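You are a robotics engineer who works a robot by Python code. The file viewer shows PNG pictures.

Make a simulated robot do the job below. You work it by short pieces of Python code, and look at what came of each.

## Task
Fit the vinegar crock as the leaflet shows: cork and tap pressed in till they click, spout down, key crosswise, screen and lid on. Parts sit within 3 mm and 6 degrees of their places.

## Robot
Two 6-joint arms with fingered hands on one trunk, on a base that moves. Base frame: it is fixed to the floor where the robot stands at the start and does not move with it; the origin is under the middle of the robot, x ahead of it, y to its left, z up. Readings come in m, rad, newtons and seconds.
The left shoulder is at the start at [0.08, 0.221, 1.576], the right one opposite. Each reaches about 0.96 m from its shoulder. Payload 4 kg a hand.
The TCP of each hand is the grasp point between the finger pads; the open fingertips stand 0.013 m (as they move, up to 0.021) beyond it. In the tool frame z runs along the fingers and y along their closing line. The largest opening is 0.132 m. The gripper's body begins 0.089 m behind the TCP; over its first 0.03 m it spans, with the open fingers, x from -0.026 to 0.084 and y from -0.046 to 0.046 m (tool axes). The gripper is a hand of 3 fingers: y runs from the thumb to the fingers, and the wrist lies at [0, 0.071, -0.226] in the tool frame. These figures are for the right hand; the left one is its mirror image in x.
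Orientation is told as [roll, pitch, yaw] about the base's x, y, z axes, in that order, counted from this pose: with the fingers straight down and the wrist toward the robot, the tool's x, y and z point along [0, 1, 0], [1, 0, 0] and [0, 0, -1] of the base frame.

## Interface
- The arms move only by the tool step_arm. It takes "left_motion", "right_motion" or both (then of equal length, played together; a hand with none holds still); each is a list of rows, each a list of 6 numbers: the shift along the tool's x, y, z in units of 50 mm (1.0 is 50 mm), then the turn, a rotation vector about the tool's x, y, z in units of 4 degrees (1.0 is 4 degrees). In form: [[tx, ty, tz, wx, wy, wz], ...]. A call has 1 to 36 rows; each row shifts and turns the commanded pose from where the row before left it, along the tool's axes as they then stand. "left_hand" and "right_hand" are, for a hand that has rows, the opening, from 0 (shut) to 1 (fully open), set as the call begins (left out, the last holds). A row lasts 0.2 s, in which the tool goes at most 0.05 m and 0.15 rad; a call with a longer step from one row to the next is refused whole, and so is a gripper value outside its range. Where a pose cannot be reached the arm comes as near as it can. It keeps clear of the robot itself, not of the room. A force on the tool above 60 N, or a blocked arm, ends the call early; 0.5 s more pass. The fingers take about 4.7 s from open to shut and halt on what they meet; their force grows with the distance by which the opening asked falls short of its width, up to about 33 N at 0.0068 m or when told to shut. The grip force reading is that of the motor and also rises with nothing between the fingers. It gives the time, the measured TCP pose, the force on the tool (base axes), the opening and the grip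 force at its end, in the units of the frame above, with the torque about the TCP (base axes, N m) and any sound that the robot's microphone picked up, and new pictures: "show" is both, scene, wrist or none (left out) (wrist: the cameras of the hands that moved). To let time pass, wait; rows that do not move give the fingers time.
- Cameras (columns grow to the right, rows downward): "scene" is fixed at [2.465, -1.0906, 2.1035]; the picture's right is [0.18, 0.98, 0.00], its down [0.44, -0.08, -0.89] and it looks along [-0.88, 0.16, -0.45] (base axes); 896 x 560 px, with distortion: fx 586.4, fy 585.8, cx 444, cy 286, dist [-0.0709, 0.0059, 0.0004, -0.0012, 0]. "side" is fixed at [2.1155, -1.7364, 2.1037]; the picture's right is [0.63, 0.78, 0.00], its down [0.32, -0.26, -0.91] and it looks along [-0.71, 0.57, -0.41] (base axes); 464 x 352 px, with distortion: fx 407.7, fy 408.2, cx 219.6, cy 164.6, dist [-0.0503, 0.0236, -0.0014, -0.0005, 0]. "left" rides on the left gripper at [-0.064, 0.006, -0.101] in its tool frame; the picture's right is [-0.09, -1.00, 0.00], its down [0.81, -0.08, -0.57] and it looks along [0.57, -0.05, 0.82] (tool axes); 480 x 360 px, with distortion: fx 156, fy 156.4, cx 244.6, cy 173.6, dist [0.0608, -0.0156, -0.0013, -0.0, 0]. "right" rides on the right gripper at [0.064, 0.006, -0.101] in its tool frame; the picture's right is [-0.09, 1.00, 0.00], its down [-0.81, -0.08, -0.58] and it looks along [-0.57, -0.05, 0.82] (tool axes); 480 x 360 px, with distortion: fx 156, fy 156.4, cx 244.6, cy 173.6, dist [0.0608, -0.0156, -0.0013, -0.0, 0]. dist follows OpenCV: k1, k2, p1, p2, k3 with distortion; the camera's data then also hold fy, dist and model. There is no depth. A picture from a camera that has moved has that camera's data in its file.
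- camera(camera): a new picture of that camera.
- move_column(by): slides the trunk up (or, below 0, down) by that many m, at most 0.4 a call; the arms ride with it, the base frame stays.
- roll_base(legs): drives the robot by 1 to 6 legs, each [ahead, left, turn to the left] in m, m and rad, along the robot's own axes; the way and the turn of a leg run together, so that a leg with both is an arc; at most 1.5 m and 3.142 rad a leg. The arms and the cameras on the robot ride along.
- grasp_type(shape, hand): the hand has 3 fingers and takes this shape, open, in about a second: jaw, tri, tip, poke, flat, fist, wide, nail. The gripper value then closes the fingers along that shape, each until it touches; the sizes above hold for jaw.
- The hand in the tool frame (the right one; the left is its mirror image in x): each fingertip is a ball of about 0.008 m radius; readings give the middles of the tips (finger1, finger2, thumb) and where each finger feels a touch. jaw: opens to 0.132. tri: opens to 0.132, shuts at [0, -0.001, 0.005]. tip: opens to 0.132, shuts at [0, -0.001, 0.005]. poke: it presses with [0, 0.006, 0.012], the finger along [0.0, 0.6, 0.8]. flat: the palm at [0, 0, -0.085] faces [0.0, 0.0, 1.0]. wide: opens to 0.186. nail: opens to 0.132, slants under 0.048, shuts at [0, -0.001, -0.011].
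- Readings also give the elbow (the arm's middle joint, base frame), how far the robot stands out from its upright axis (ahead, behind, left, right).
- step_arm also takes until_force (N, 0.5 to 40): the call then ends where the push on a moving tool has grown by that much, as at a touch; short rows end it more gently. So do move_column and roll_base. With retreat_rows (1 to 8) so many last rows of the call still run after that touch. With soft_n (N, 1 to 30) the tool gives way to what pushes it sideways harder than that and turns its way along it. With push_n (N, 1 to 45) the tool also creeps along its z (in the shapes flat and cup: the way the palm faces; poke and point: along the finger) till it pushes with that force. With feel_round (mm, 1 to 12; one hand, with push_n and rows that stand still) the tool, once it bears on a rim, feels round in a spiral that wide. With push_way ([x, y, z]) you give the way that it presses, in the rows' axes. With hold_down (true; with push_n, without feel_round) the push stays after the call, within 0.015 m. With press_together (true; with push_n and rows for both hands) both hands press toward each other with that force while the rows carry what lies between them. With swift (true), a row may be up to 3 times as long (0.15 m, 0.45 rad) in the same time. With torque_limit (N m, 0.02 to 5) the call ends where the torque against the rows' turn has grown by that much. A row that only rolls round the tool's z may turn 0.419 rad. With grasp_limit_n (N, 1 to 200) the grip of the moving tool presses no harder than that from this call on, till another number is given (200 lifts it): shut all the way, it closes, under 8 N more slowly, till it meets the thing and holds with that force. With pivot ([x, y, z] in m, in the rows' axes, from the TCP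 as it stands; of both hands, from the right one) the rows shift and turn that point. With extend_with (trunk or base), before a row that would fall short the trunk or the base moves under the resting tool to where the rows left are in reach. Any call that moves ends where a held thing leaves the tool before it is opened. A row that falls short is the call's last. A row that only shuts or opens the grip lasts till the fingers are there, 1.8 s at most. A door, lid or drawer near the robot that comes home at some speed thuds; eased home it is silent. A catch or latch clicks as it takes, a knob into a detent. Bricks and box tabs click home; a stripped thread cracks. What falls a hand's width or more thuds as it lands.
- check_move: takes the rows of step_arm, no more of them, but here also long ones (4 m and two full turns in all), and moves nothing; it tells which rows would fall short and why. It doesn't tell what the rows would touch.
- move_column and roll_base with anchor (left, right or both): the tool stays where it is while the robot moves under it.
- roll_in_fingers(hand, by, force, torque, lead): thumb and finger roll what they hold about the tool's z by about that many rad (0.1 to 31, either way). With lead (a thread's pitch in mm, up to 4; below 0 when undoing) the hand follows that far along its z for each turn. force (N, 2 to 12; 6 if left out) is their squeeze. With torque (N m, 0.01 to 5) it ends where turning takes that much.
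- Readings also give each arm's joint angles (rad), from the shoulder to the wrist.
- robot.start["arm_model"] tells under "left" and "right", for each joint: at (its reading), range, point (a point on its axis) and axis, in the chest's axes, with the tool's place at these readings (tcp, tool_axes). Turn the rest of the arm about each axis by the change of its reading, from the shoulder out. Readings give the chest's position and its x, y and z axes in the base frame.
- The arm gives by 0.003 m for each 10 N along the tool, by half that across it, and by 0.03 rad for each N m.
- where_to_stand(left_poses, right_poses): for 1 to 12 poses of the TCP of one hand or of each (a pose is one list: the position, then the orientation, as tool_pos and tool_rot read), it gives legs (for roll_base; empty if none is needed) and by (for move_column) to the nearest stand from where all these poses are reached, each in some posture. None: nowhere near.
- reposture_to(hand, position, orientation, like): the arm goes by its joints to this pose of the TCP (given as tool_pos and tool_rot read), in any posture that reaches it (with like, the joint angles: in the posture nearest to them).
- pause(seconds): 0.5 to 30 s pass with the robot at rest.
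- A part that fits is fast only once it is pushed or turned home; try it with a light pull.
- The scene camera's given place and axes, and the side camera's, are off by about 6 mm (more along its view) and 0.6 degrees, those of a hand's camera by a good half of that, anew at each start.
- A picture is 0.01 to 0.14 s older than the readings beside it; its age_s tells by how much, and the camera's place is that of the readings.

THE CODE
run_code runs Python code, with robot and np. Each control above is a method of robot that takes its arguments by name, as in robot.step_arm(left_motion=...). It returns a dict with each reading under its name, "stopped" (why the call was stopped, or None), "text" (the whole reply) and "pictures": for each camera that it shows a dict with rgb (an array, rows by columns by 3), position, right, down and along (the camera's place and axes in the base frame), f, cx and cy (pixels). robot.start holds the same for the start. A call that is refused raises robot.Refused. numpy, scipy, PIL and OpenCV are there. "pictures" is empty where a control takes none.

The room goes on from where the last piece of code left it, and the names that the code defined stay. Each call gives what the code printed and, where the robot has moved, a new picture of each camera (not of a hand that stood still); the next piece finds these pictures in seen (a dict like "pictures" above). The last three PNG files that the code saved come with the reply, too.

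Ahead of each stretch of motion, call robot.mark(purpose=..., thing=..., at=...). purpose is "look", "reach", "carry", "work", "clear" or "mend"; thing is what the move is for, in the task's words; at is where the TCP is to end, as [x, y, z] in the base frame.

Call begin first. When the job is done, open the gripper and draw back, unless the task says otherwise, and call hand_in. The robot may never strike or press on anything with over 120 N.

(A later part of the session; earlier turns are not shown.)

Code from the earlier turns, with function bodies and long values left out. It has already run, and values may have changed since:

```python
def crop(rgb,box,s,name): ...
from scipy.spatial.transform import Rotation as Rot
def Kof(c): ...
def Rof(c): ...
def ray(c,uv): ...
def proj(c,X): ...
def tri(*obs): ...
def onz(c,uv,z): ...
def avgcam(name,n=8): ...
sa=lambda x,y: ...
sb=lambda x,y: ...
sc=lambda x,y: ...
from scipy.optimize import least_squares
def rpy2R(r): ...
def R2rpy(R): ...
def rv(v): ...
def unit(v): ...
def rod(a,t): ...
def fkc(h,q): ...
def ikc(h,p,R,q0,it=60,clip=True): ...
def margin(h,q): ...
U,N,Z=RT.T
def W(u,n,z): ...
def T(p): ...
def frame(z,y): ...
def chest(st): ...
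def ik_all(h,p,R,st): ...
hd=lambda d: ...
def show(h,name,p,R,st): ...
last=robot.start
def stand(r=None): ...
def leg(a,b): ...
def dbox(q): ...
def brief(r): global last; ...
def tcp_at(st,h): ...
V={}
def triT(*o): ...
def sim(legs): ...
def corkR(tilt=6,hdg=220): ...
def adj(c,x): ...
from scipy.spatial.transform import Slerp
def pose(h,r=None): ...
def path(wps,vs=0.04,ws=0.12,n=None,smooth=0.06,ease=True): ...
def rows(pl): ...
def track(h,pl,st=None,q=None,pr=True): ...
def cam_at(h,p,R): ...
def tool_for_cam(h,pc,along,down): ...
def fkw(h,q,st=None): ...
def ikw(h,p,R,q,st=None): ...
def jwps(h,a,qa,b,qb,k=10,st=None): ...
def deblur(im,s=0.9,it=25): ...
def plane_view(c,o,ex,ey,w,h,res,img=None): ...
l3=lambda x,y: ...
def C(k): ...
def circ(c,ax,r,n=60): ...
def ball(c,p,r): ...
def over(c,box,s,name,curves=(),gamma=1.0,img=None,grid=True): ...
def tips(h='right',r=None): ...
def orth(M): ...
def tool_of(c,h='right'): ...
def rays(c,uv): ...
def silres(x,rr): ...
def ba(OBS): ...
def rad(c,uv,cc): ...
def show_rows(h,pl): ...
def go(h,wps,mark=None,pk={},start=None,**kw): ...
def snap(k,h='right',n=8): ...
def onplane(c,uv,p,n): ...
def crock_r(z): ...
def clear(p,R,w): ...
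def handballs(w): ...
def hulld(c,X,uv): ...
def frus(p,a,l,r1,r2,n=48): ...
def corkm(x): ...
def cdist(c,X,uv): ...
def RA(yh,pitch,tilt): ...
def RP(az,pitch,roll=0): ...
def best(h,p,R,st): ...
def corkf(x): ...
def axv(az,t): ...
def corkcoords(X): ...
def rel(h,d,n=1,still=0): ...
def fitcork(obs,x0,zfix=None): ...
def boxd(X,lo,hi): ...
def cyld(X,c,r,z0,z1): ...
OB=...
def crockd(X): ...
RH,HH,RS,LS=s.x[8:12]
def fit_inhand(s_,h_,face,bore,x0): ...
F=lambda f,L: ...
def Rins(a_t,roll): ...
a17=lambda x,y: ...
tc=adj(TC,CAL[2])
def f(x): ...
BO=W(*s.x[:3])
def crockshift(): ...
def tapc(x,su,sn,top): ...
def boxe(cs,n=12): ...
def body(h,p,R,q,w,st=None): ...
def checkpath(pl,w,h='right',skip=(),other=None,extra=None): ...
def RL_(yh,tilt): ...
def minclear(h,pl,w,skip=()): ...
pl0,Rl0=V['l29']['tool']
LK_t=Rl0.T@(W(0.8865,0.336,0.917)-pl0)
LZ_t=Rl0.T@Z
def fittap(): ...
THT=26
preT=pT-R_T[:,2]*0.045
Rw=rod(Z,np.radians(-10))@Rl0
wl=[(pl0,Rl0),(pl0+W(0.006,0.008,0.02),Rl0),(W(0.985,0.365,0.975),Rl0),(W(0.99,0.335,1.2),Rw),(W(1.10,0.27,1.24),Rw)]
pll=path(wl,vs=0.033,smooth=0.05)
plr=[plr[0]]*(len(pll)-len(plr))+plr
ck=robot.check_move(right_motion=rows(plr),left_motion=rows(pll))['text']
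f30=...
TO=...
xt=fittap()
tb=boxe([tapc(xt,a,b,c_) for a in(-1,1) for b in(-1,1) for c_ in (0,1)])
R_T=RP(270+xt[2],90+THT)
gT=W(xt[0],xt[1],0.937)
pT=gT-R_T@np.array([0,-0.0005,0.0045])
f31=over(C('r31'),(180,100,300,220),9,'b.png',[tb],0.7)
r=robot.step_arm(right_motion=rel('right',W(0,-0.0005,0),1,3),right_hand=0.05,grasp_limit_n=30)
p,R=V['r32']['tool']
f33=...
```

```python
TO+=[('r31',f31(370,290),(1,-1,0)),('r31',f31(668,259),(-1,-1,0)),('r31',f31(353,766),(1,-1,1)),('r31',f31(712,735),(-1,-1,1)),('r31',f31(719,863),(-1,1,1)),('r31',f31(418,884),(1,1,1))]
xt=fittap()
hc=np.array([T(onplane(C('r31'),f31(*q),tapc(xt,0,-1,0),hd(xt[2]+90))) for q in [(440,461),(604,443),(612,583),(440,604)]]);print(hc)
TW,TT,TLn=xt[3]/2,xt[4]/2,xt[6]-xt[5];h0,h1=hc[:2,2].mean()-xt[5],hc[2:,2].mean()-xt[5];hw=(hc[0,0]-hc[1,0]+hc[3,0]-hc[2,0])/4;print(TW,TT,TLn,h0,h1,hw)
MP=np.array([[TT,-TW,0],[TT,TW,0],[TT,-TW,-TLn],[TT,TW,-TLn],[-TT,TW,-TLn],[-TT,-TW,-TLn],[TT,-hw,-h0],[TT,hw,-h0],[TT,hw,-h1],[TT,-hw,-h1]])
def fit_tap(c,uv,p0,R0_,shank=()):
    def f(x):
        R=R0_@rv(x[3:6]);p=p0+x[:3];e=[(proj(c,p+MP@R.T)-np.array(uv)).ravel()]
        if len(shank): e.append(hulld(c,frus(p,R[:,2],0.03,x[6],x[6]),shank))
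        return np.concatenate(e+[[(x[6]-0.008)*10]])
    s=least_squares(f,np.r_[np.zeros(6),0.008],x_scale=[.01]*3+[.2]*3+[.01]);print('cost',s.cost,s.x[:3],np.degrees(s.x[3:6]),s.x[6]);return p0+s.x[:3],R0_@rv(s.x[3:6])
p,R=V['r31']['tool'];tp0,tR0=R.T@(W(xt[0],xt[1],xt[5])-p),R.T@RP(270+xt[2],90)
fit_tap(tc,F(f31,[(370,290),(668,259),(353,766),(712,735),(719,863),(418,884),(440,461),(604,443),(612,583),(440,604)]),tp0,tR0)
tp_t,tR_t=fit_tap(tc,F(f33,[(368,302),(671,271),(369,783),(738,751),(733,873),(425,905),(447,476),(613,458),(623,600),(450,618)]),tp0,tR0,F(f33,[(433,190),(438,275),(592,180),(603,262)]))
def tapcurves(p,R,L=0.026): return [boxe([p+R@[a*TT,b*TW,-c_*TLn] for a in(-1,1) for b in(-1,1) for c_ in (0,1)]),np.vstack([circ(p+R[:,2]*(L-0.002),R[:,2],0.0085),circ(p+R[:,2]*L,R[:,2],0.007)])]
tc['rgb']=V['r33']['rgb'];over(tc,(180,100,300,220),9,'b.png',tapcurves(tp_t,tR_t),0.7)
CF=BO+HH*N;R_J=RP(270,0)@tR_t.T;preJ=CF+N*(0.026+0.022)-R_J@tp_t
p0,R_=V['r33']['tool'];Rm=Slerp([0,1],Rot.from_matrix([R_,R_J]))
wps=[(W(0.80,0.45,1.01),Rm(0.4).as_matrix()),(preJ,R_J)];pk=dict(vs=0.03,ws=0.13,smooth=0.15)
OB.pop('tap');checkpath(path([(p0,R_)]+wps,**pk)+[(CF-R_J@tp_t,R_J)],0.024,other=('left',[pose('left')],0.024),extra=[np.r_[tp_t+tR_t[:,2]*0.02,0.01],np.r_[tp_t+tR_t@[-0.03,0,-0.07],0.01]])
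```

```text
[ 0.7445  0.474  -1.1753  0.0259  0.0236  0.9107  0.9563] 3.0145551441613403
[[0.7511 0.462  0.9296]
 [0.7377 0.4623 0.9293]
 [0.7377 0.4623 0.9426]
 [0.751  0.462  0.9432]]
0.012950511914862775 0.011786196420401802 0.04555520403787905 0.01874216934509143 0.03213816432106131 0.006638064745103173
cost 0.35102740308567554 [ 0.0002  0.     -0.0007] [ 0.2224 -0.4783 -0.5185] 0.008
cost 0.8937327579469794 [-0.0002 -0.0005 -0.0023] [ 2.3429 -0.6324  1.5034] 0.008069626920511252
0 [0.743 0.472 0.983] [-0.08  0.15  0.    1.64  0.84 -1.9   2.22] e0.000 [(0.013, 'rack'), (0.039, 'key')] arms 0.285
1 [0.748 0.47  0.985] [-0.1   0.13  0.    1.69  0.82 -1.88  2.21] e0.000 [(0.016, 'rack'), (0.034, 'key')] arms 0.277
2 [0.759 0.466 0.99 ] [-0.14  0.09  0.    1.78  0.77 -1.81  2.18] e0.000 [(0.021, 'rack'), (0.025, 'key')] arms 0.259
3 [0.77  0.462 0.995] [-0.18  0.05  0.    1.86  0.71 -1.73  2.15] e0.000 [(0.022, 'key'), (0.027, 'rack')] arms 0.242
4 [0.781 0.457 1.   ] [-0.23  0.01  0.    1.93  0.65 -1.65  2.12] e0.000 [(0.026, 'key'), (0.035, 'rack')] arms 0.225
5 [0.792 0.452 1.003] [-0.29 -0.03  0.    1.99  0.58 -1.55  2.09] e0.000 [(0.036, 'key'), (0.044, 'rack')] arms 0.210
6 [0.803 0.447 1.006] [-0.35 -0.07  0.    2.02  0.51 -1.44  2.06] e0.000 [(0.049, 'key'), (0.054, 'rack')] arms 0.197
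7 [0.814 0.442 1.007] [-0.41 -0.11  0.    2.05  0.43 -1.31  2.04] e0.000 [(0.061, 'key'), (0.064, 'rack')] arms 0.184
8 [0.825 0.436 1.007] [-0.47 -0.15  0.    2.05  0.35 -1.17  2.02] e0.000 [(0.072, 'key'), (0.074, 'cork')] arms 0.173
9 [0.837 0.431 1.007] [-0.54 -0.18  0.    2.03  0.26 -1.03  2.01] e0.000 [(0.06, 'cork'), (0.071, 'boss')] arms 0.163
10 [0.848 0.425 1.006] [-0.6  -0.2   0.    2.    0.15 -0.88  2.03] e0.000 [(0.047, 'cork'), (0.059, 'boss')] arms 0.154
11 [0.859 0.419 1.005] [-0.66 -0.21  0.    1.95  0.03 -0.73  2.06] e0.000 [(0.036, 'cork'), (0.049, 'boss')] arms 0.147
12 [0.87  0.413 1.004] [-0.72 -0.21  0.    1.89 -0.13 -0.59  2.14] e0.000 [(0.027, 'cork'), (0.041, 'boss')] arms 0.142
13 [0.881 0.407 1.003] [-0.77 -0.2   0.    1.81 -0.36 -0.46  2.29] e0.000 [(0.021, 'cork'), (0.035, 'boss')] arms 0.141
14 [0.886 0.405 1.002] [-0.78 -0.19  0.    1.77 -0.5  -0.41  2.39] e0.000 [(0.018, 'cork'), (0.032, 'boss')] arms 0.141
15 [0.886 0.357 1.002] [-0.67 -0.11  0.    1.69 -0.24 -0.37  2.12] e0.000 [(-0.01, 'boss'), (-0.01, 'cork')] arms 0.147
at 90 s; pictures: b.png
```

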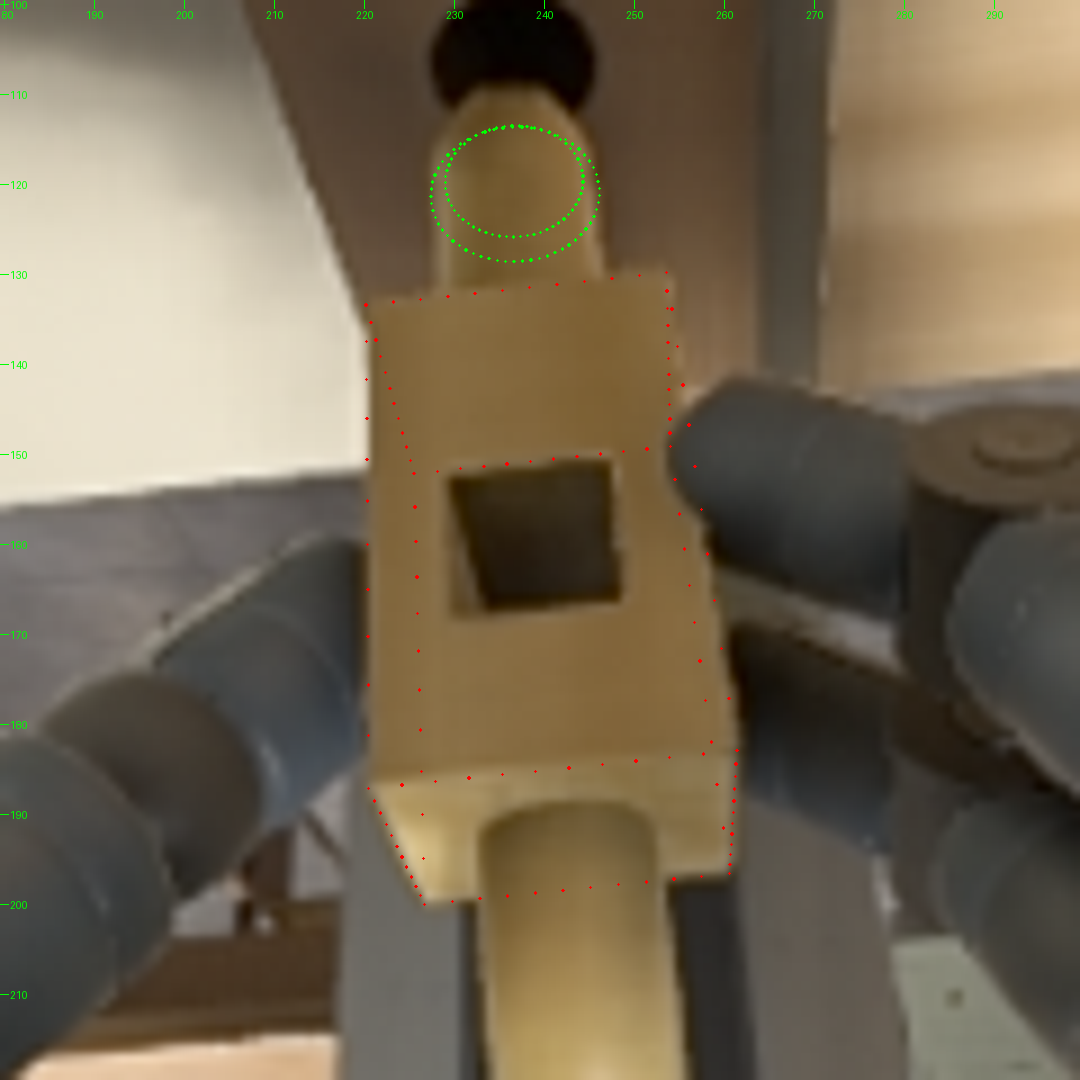

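```python
SLn=0.034;preJ=CF+N*(SLn+0.012)-R_J@tp_t
wps=[(p0+W(0.004,0,0.014),Rm(0.02).as_matrix()),(W(0.80,0.458,1.015),Rm(0.4).as_matrix()),(preJ,R_J)];pk=dict(vs=0.03,ws=0.13,smooth=0.08)
r=go('right',wps,('carry','tap'),pk,start=(p0,R_))
snap('r34');snap('l34','left');p,R=V['r34']['tool'];print(T(preJ),'tip',T(p+R@(tp_t+tR_t[:,2]*SLn)),'rot err',np.degrees(Rot.from_matrix(RP(270,0).T@R@tR_t).as_rotvec()))
corkc=[frus(BO,N,HH,RH,RH),circ(CF,N,0.0094)]
f34=over(C('r34'),(180,70,300,210),8,'b.png',tapcurves(p+R@tp_t,R@tR_t,SLn)+corkc,0.7)
fl34=over(V['l34'],(40,0,170,110),9,'a.png',tapcurves(p+R@tp_t,R@tR_t,SLn)+corkc,0.7)
```

```text
stopped: None t 93.1 stand [  0.792   0.904 -82.934   1.511]
left T [1.0981 0.2703 1.2405] F [ 0.5 -0.7 -2.4] M [ 0.04 -0.02  0.01] w 0.0241 g 20.0 q [-0.012, 0.576, 0.0, 1.873, -0.384, -1.756, -2.293]
right T [0.8877 0.4029 1.0007] F [ 0.4  0.2 -0.3] M [0. 0. 0.] w 0.0231 g 30.1 q [-0.792, -0.192, 0.0, 1.768, -0.517, -0.403, 2.403]
left_touch [[-0.0074, 0.0143, 0.0046], [0.0087, 0.0151, 0.0034], [0.0009, -0.0139, 0.0028]]
right_touch [[0.0122, 0.0142, 0.0044], [-0.0116, 0.013, 0.0056], [-0.0001, -0.0124, 0.0024]]
right joints allow a turn about the tool's z of [0.0, -5.76]
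pose cam-vs-reading [-0.0007  0.0002  0.0009] mean [0.8873 0.403  1.0011]
pose cam-vs-reading [-0.0001 -0.0011  0.0006] mean [1.098  0.2697 1.2408]
[0.8859 0.4029 1.0024] tip [0.8867 0.3404 1.0006] rot err [ 0.2866  0.217  -0.2451]
at 93 s; pictures: scene, right, side, b.png, a.png
```

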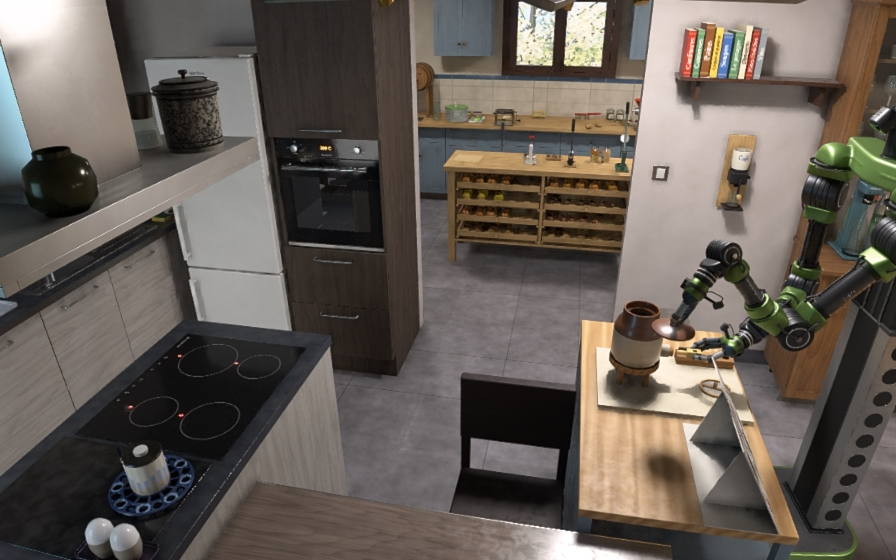

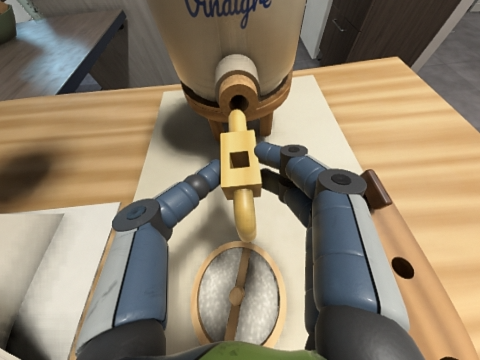

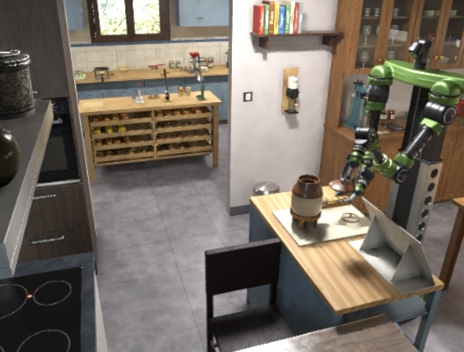

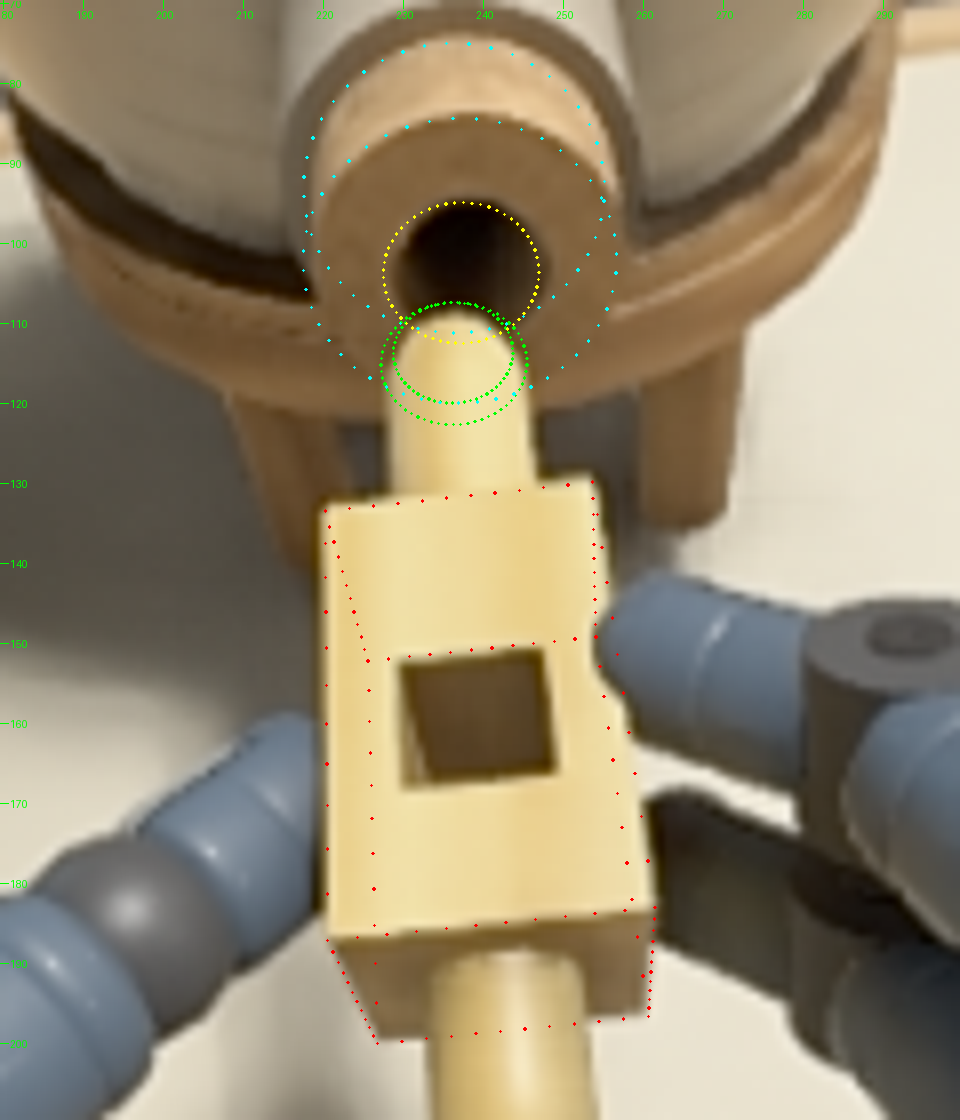

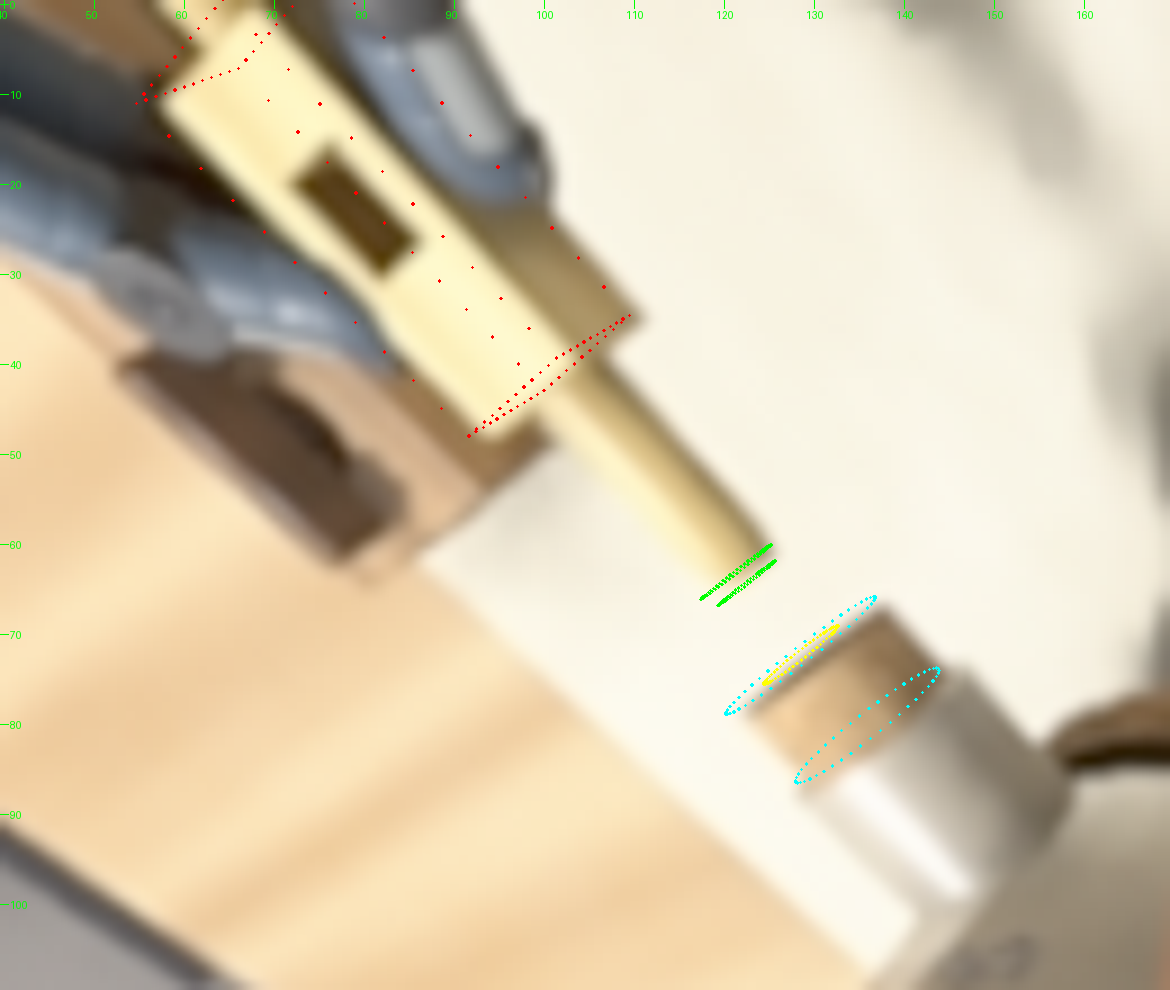

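```python
robot.mark(purpose='work',thing='tap',at=(CF-R@tp_t).tolist())
r=robot.step_arm(right_motion=rel('right',W(-0.0027,-0.009,0.0015),2)+rel('right',-0.036*N,8),until_force=6);brief(r)
snap('r35');snap('l35','left');p,R=V['r35']['tool'];print('shoulder',T(p+R@tp_t),T(CF),'rot err',np.degrees(Rot.from_matrix(RP(270,0).T@R@tR_t).as_rotvec()))
f35=over(C('r35'),(180,85,300,215),9,'b.png',tapcurves(p+R@tp_t,R@tR_t,SLn)[:1]+corkc,0.9)
fl35=over(V['l35'],(70,10,170,110),10,'a.png',[],0.9)
```

```text
stopped: None t 95.6 stand [  0.792   0.904 -82.934   1.511]
left T [1.0979 0.2702 1.2405] F [-0.3  0.8 -2.4] M [0.   0.   0.03] w 0.0239 g 19.8 q [-0.012, 0.576, 0.0, 1.873, -0.384, -1.756, -2.293]
right T [0.8851 0.3588 1.0032] F [-1.2  1.3 -1.9] M [ 0.04 -0.01 -0.02] w 0.0231 g 30.3 q [-0.684, -0.122, 0.0, 1.709, -0.262, -0.374, 2.129]
left_touch [[-0.008, 0.013, 0.0058], [0.0093, 0.0135, 0.0027], [-0.0003, -0.0138, 0.0033]]
right_touch [[0.0114, 0.014, 0.0042], [-0.0121, 0.0141, 0.0051], [0.0003, -0.0113, 0.0027]]
right joints allow a turn about the tool's z of [0.0, -5.76]
pose cam-vs-reading [0.0004 0.0008 0.    ] mean [0.8853 0.3591 1.0032]
pose cam-vs-reading [-0.0001 -0.001   0.0006] mean [1.0978 0.2697 1.2408]
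shoulder [0.8844 0.3305 1.0025] [0.885  0.3283 1.0017] rot err [ 0.2534  0.0516 -0.1777]
at 96 s; pictures: scene, right, side, b.png, a.png
```

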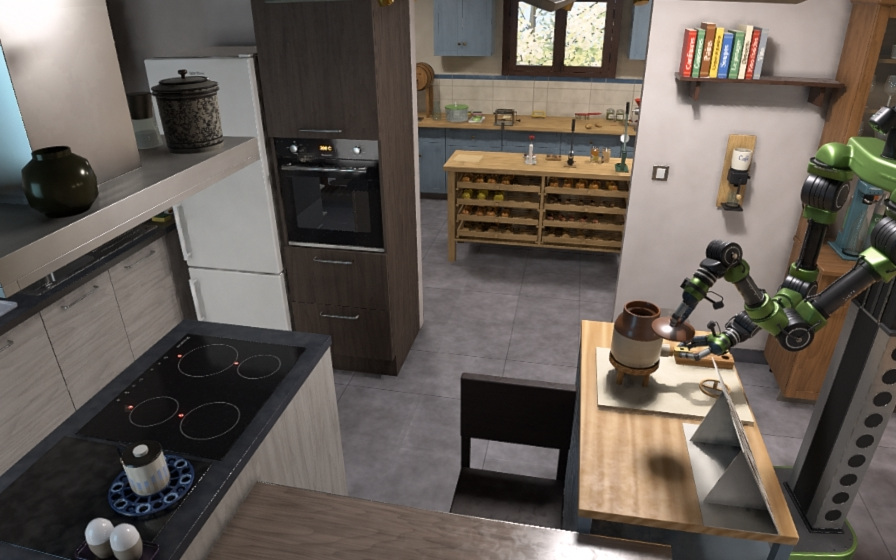

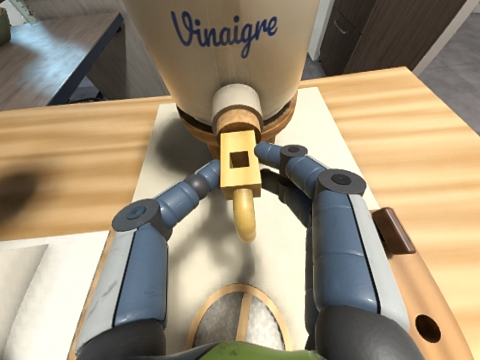

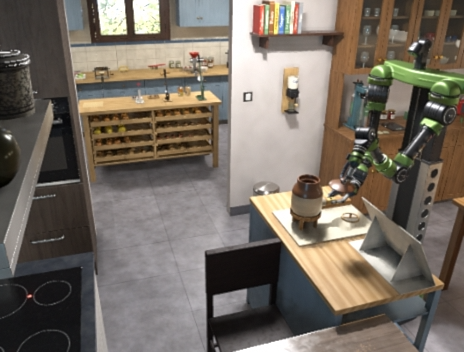

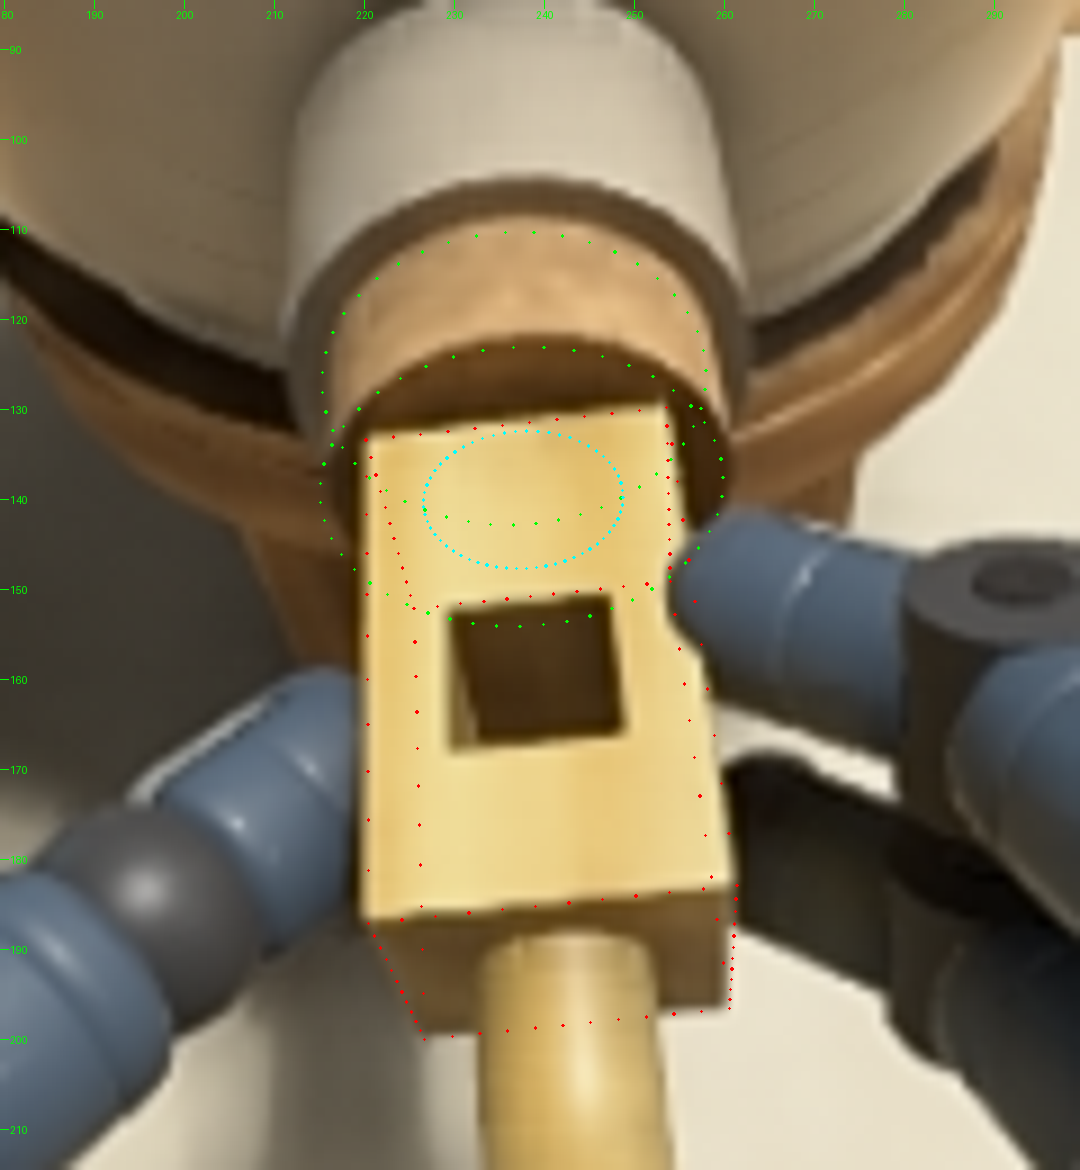

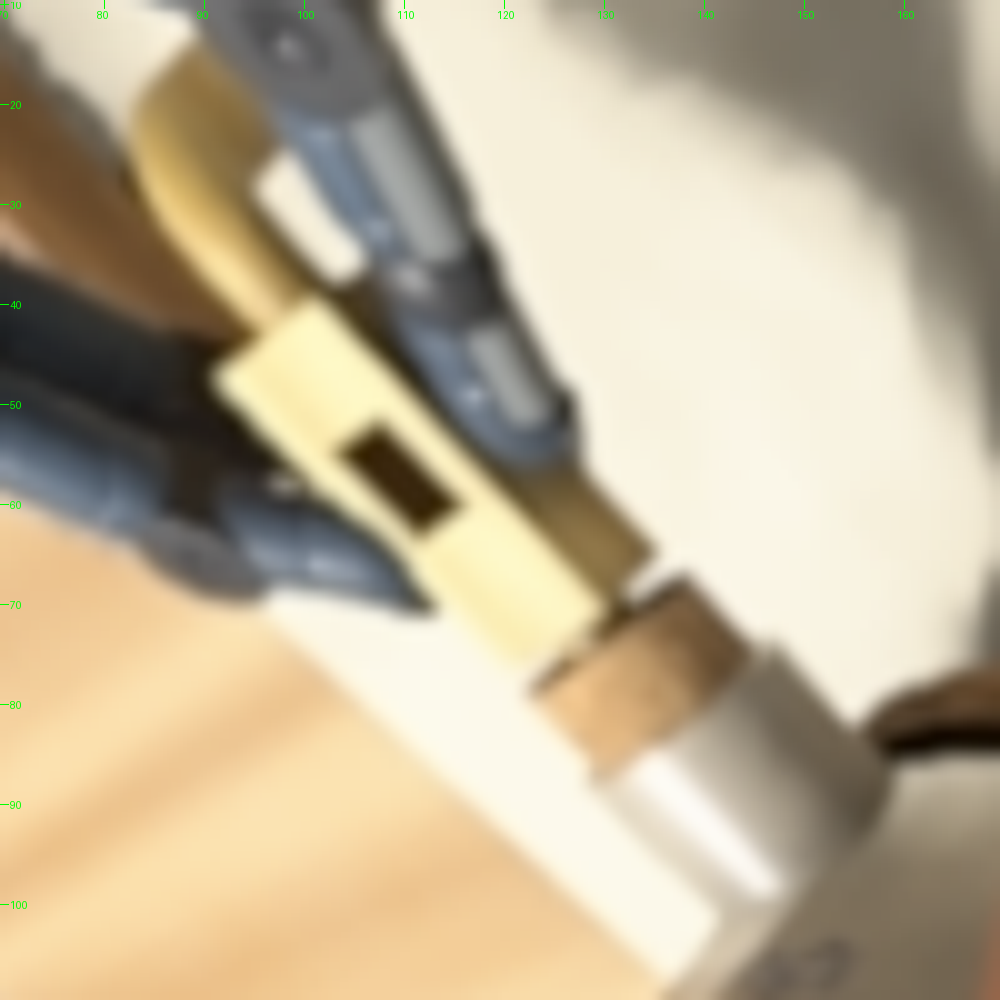

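```python
r=robot.step_arm(right_motion=rel('right',W(-0.0003,-0.002,-0.0006),1)+rel('right',-0.012*N,6,2),until_force=28);brief(r)
snap('r36');snap('l36','left');p,R=V['r36']['tool'];print('shoulder',T(p+R@tp_t),T(CF),'rot err',np.degrees(Rot.from_matrix(RP(270,0).T@R@tR_t).as_rotvec()))
f36=over(C('r36'),(180,85,300,215),9,'b.png',tapcurves(p+R@tp_t,R@tR_t,SLn)[:1],0.9)
fl36=over(V['l36'],(70,10,170,110),10,'a.png',[],0.9)
```

```text
stopped: None t 97.5 stand [  0.792   0.904 -82.82    1.509]
left T [1.099  0.2735 1.2429] F [-0.6  0.2 -2.3] M [-0.03 -0.04  0.01] w 0.0239 g 20.5 q [-0.012, 0.578, 0.0, 1.864, -0.382, -1.752, -2.292]
right T [0.8868 0.3544 1.0016] F [ 3.1 22.5  0.5] M [ 0.04  0.02 -0.04] w 0.0244 g 30.2 q [-0.66, -0.108, 0.0, 1.691, -0.183, -0.37, 2.053]
left_mean force [-0.27, -0.28, -2.15]
left_touch [[-0.0082, 0.0135, 0.0055], [0.0085, 0.0145, 0.0038], [0.0002, -0.0139, 0.0031]]
right_mean force [10.66, 20.14, -0.44]
right_touch [[0.0124, 0.0139, 0.0049], [-0.0113, 0.0137, 0.0041], [0.0, -0.0114, 0.0027]]
right joints allow a turn about the tool's z of [0.0, -5.76]
heard snap
pose cam-vs-reading [-0.0009 -0.0004  0.001 ] mean [0.8864 0.3542 1.0021]
pose cam-vs-reading [-0.0002 -0.0005 -0.0023] mean [1.099  0.2733 1.2418]
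shoulder [0.8857 0.3256 1.0013] [0.885  0.3283 1.0017] rot err [ 0.5401 -0.1592 -0.0707]
at 98 s; pictures: scene, right, side, b.png, a.png
```

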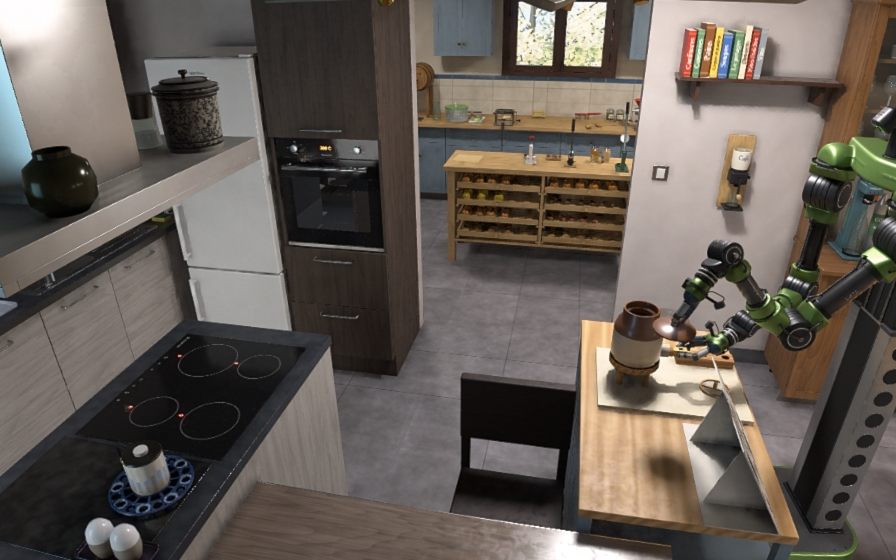

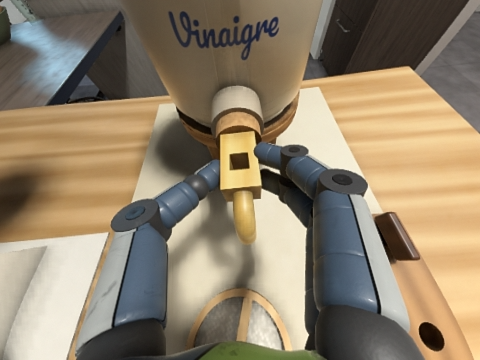

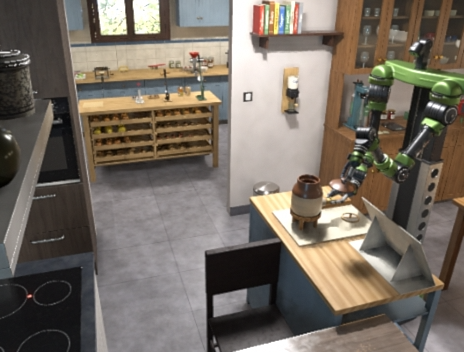

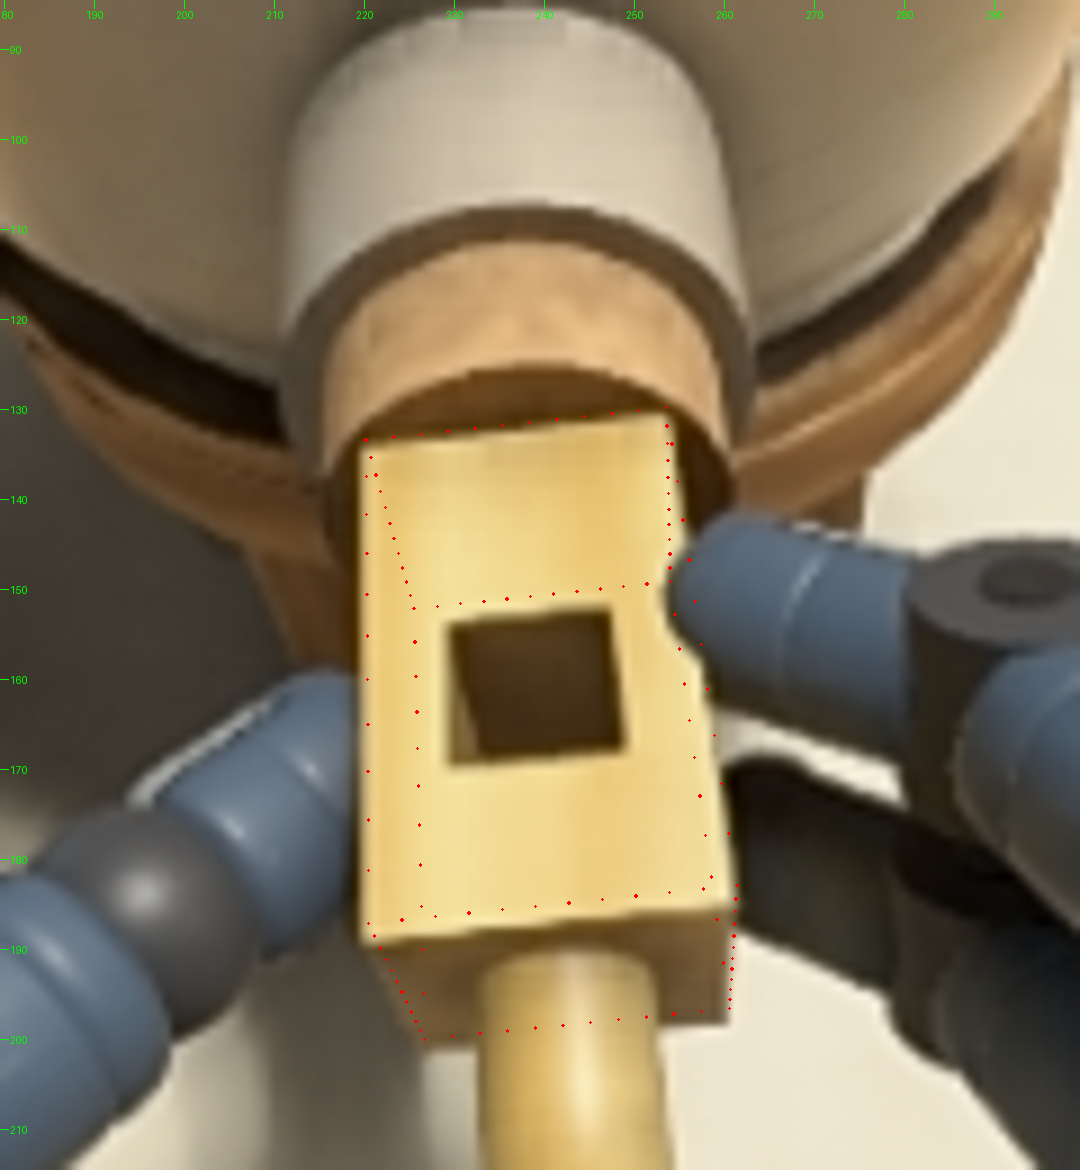

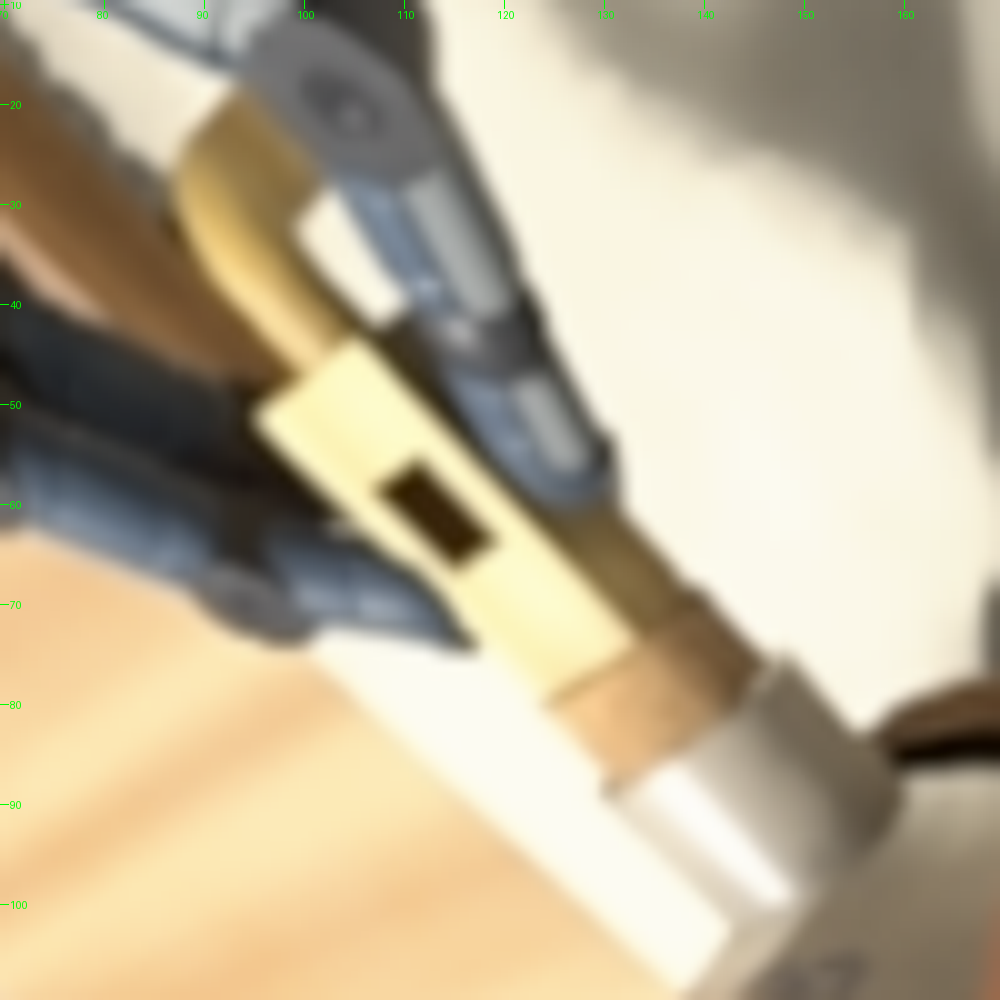

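```python
r=robot.step_arm(right_motion=rel('right',W(0.0005,0.0138,0),3,3));brief(r);print(T(r['right_mean force']))
snap('r37');snap('l37','left');p,R=V['r37']['tool'];print('shoulder',T(p+R@tp_t))
def keyc(x,a,b,top): return W(x[0],x[1],0)+hd(x[2])*a*x[3]/2+hd(x[2]+90)*b*x[4]/2+Z*(x[6] if top else x[5])
xk=np.array([0.7445,0.401,0,0.009,0.04,0.915,0.934])
kb=lambda x:boxe([keyc(x,a,b,c_) for a in(-1,1) for b in(-1,1) for c_ in (0,1)])
k37=over(C('r37'),(360,195,435,275),12,'a.png',[kb(xk)],0.6)
k27=over(C('r27'),(155,30,225,105),12,'b.png',[kb(xk)],0.6)
kl27=over(V['l27'],(10,85,115,170),10,'c.png',[kb(xk)],0.6)
```

```text
stopped: None t 98.8 stand [  0.792   0.904 -82.934   1.51 ]
left T [1.0977 0.2689 1.2396] F [-0.1 -0.8 -2.9] M [-0.   -0.02 -0.01] w 0.0239 g 20.0 q [-0.012, 0.576, 0.0, 1.876, -0.384, -1.758, -2.293]
right T [0.8862 0.3554 1.0024] F [ 2.3 -3.9 -2. ] M [ 0.04  0.03 -0.02] w 0.024 g 30.1 q [-0.677, -0.119, 0.0, 1.703, -0.246, -0.368, 2.112]
left_mean force [0.18, 0.01, -2.65]
left_touch [[-0.008, 0.013, 0.0049], [0.0093, 0.0139, 0.0041], [-0.0009, -0.0147, 0.0035]]
right_mean force [1.64, -3.11, -1.26]
right_touch [[0.0116, 0.0142, 0.0032], [-0.0119, 0.0139, 0.0056], [0.0002, -0.012, 0.0024]]
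right joints allow a turn about the tool's z of [0.0, -5.76]
[ 2.6936 -2.2596 -1.26  ]
pose cam-vs-reading [-0.0011  0.001   0.0002] mean [0.8857 0.356  1.0025]
pose cam-vs-reading [0.0016 0.0012 0.0016] mean [1.0985 0.2695 1.2404]
shoulder [0.8849 0.3274 1.0019]
at 99 s; pictures: scene, side, a.png, b.png, c.png
```

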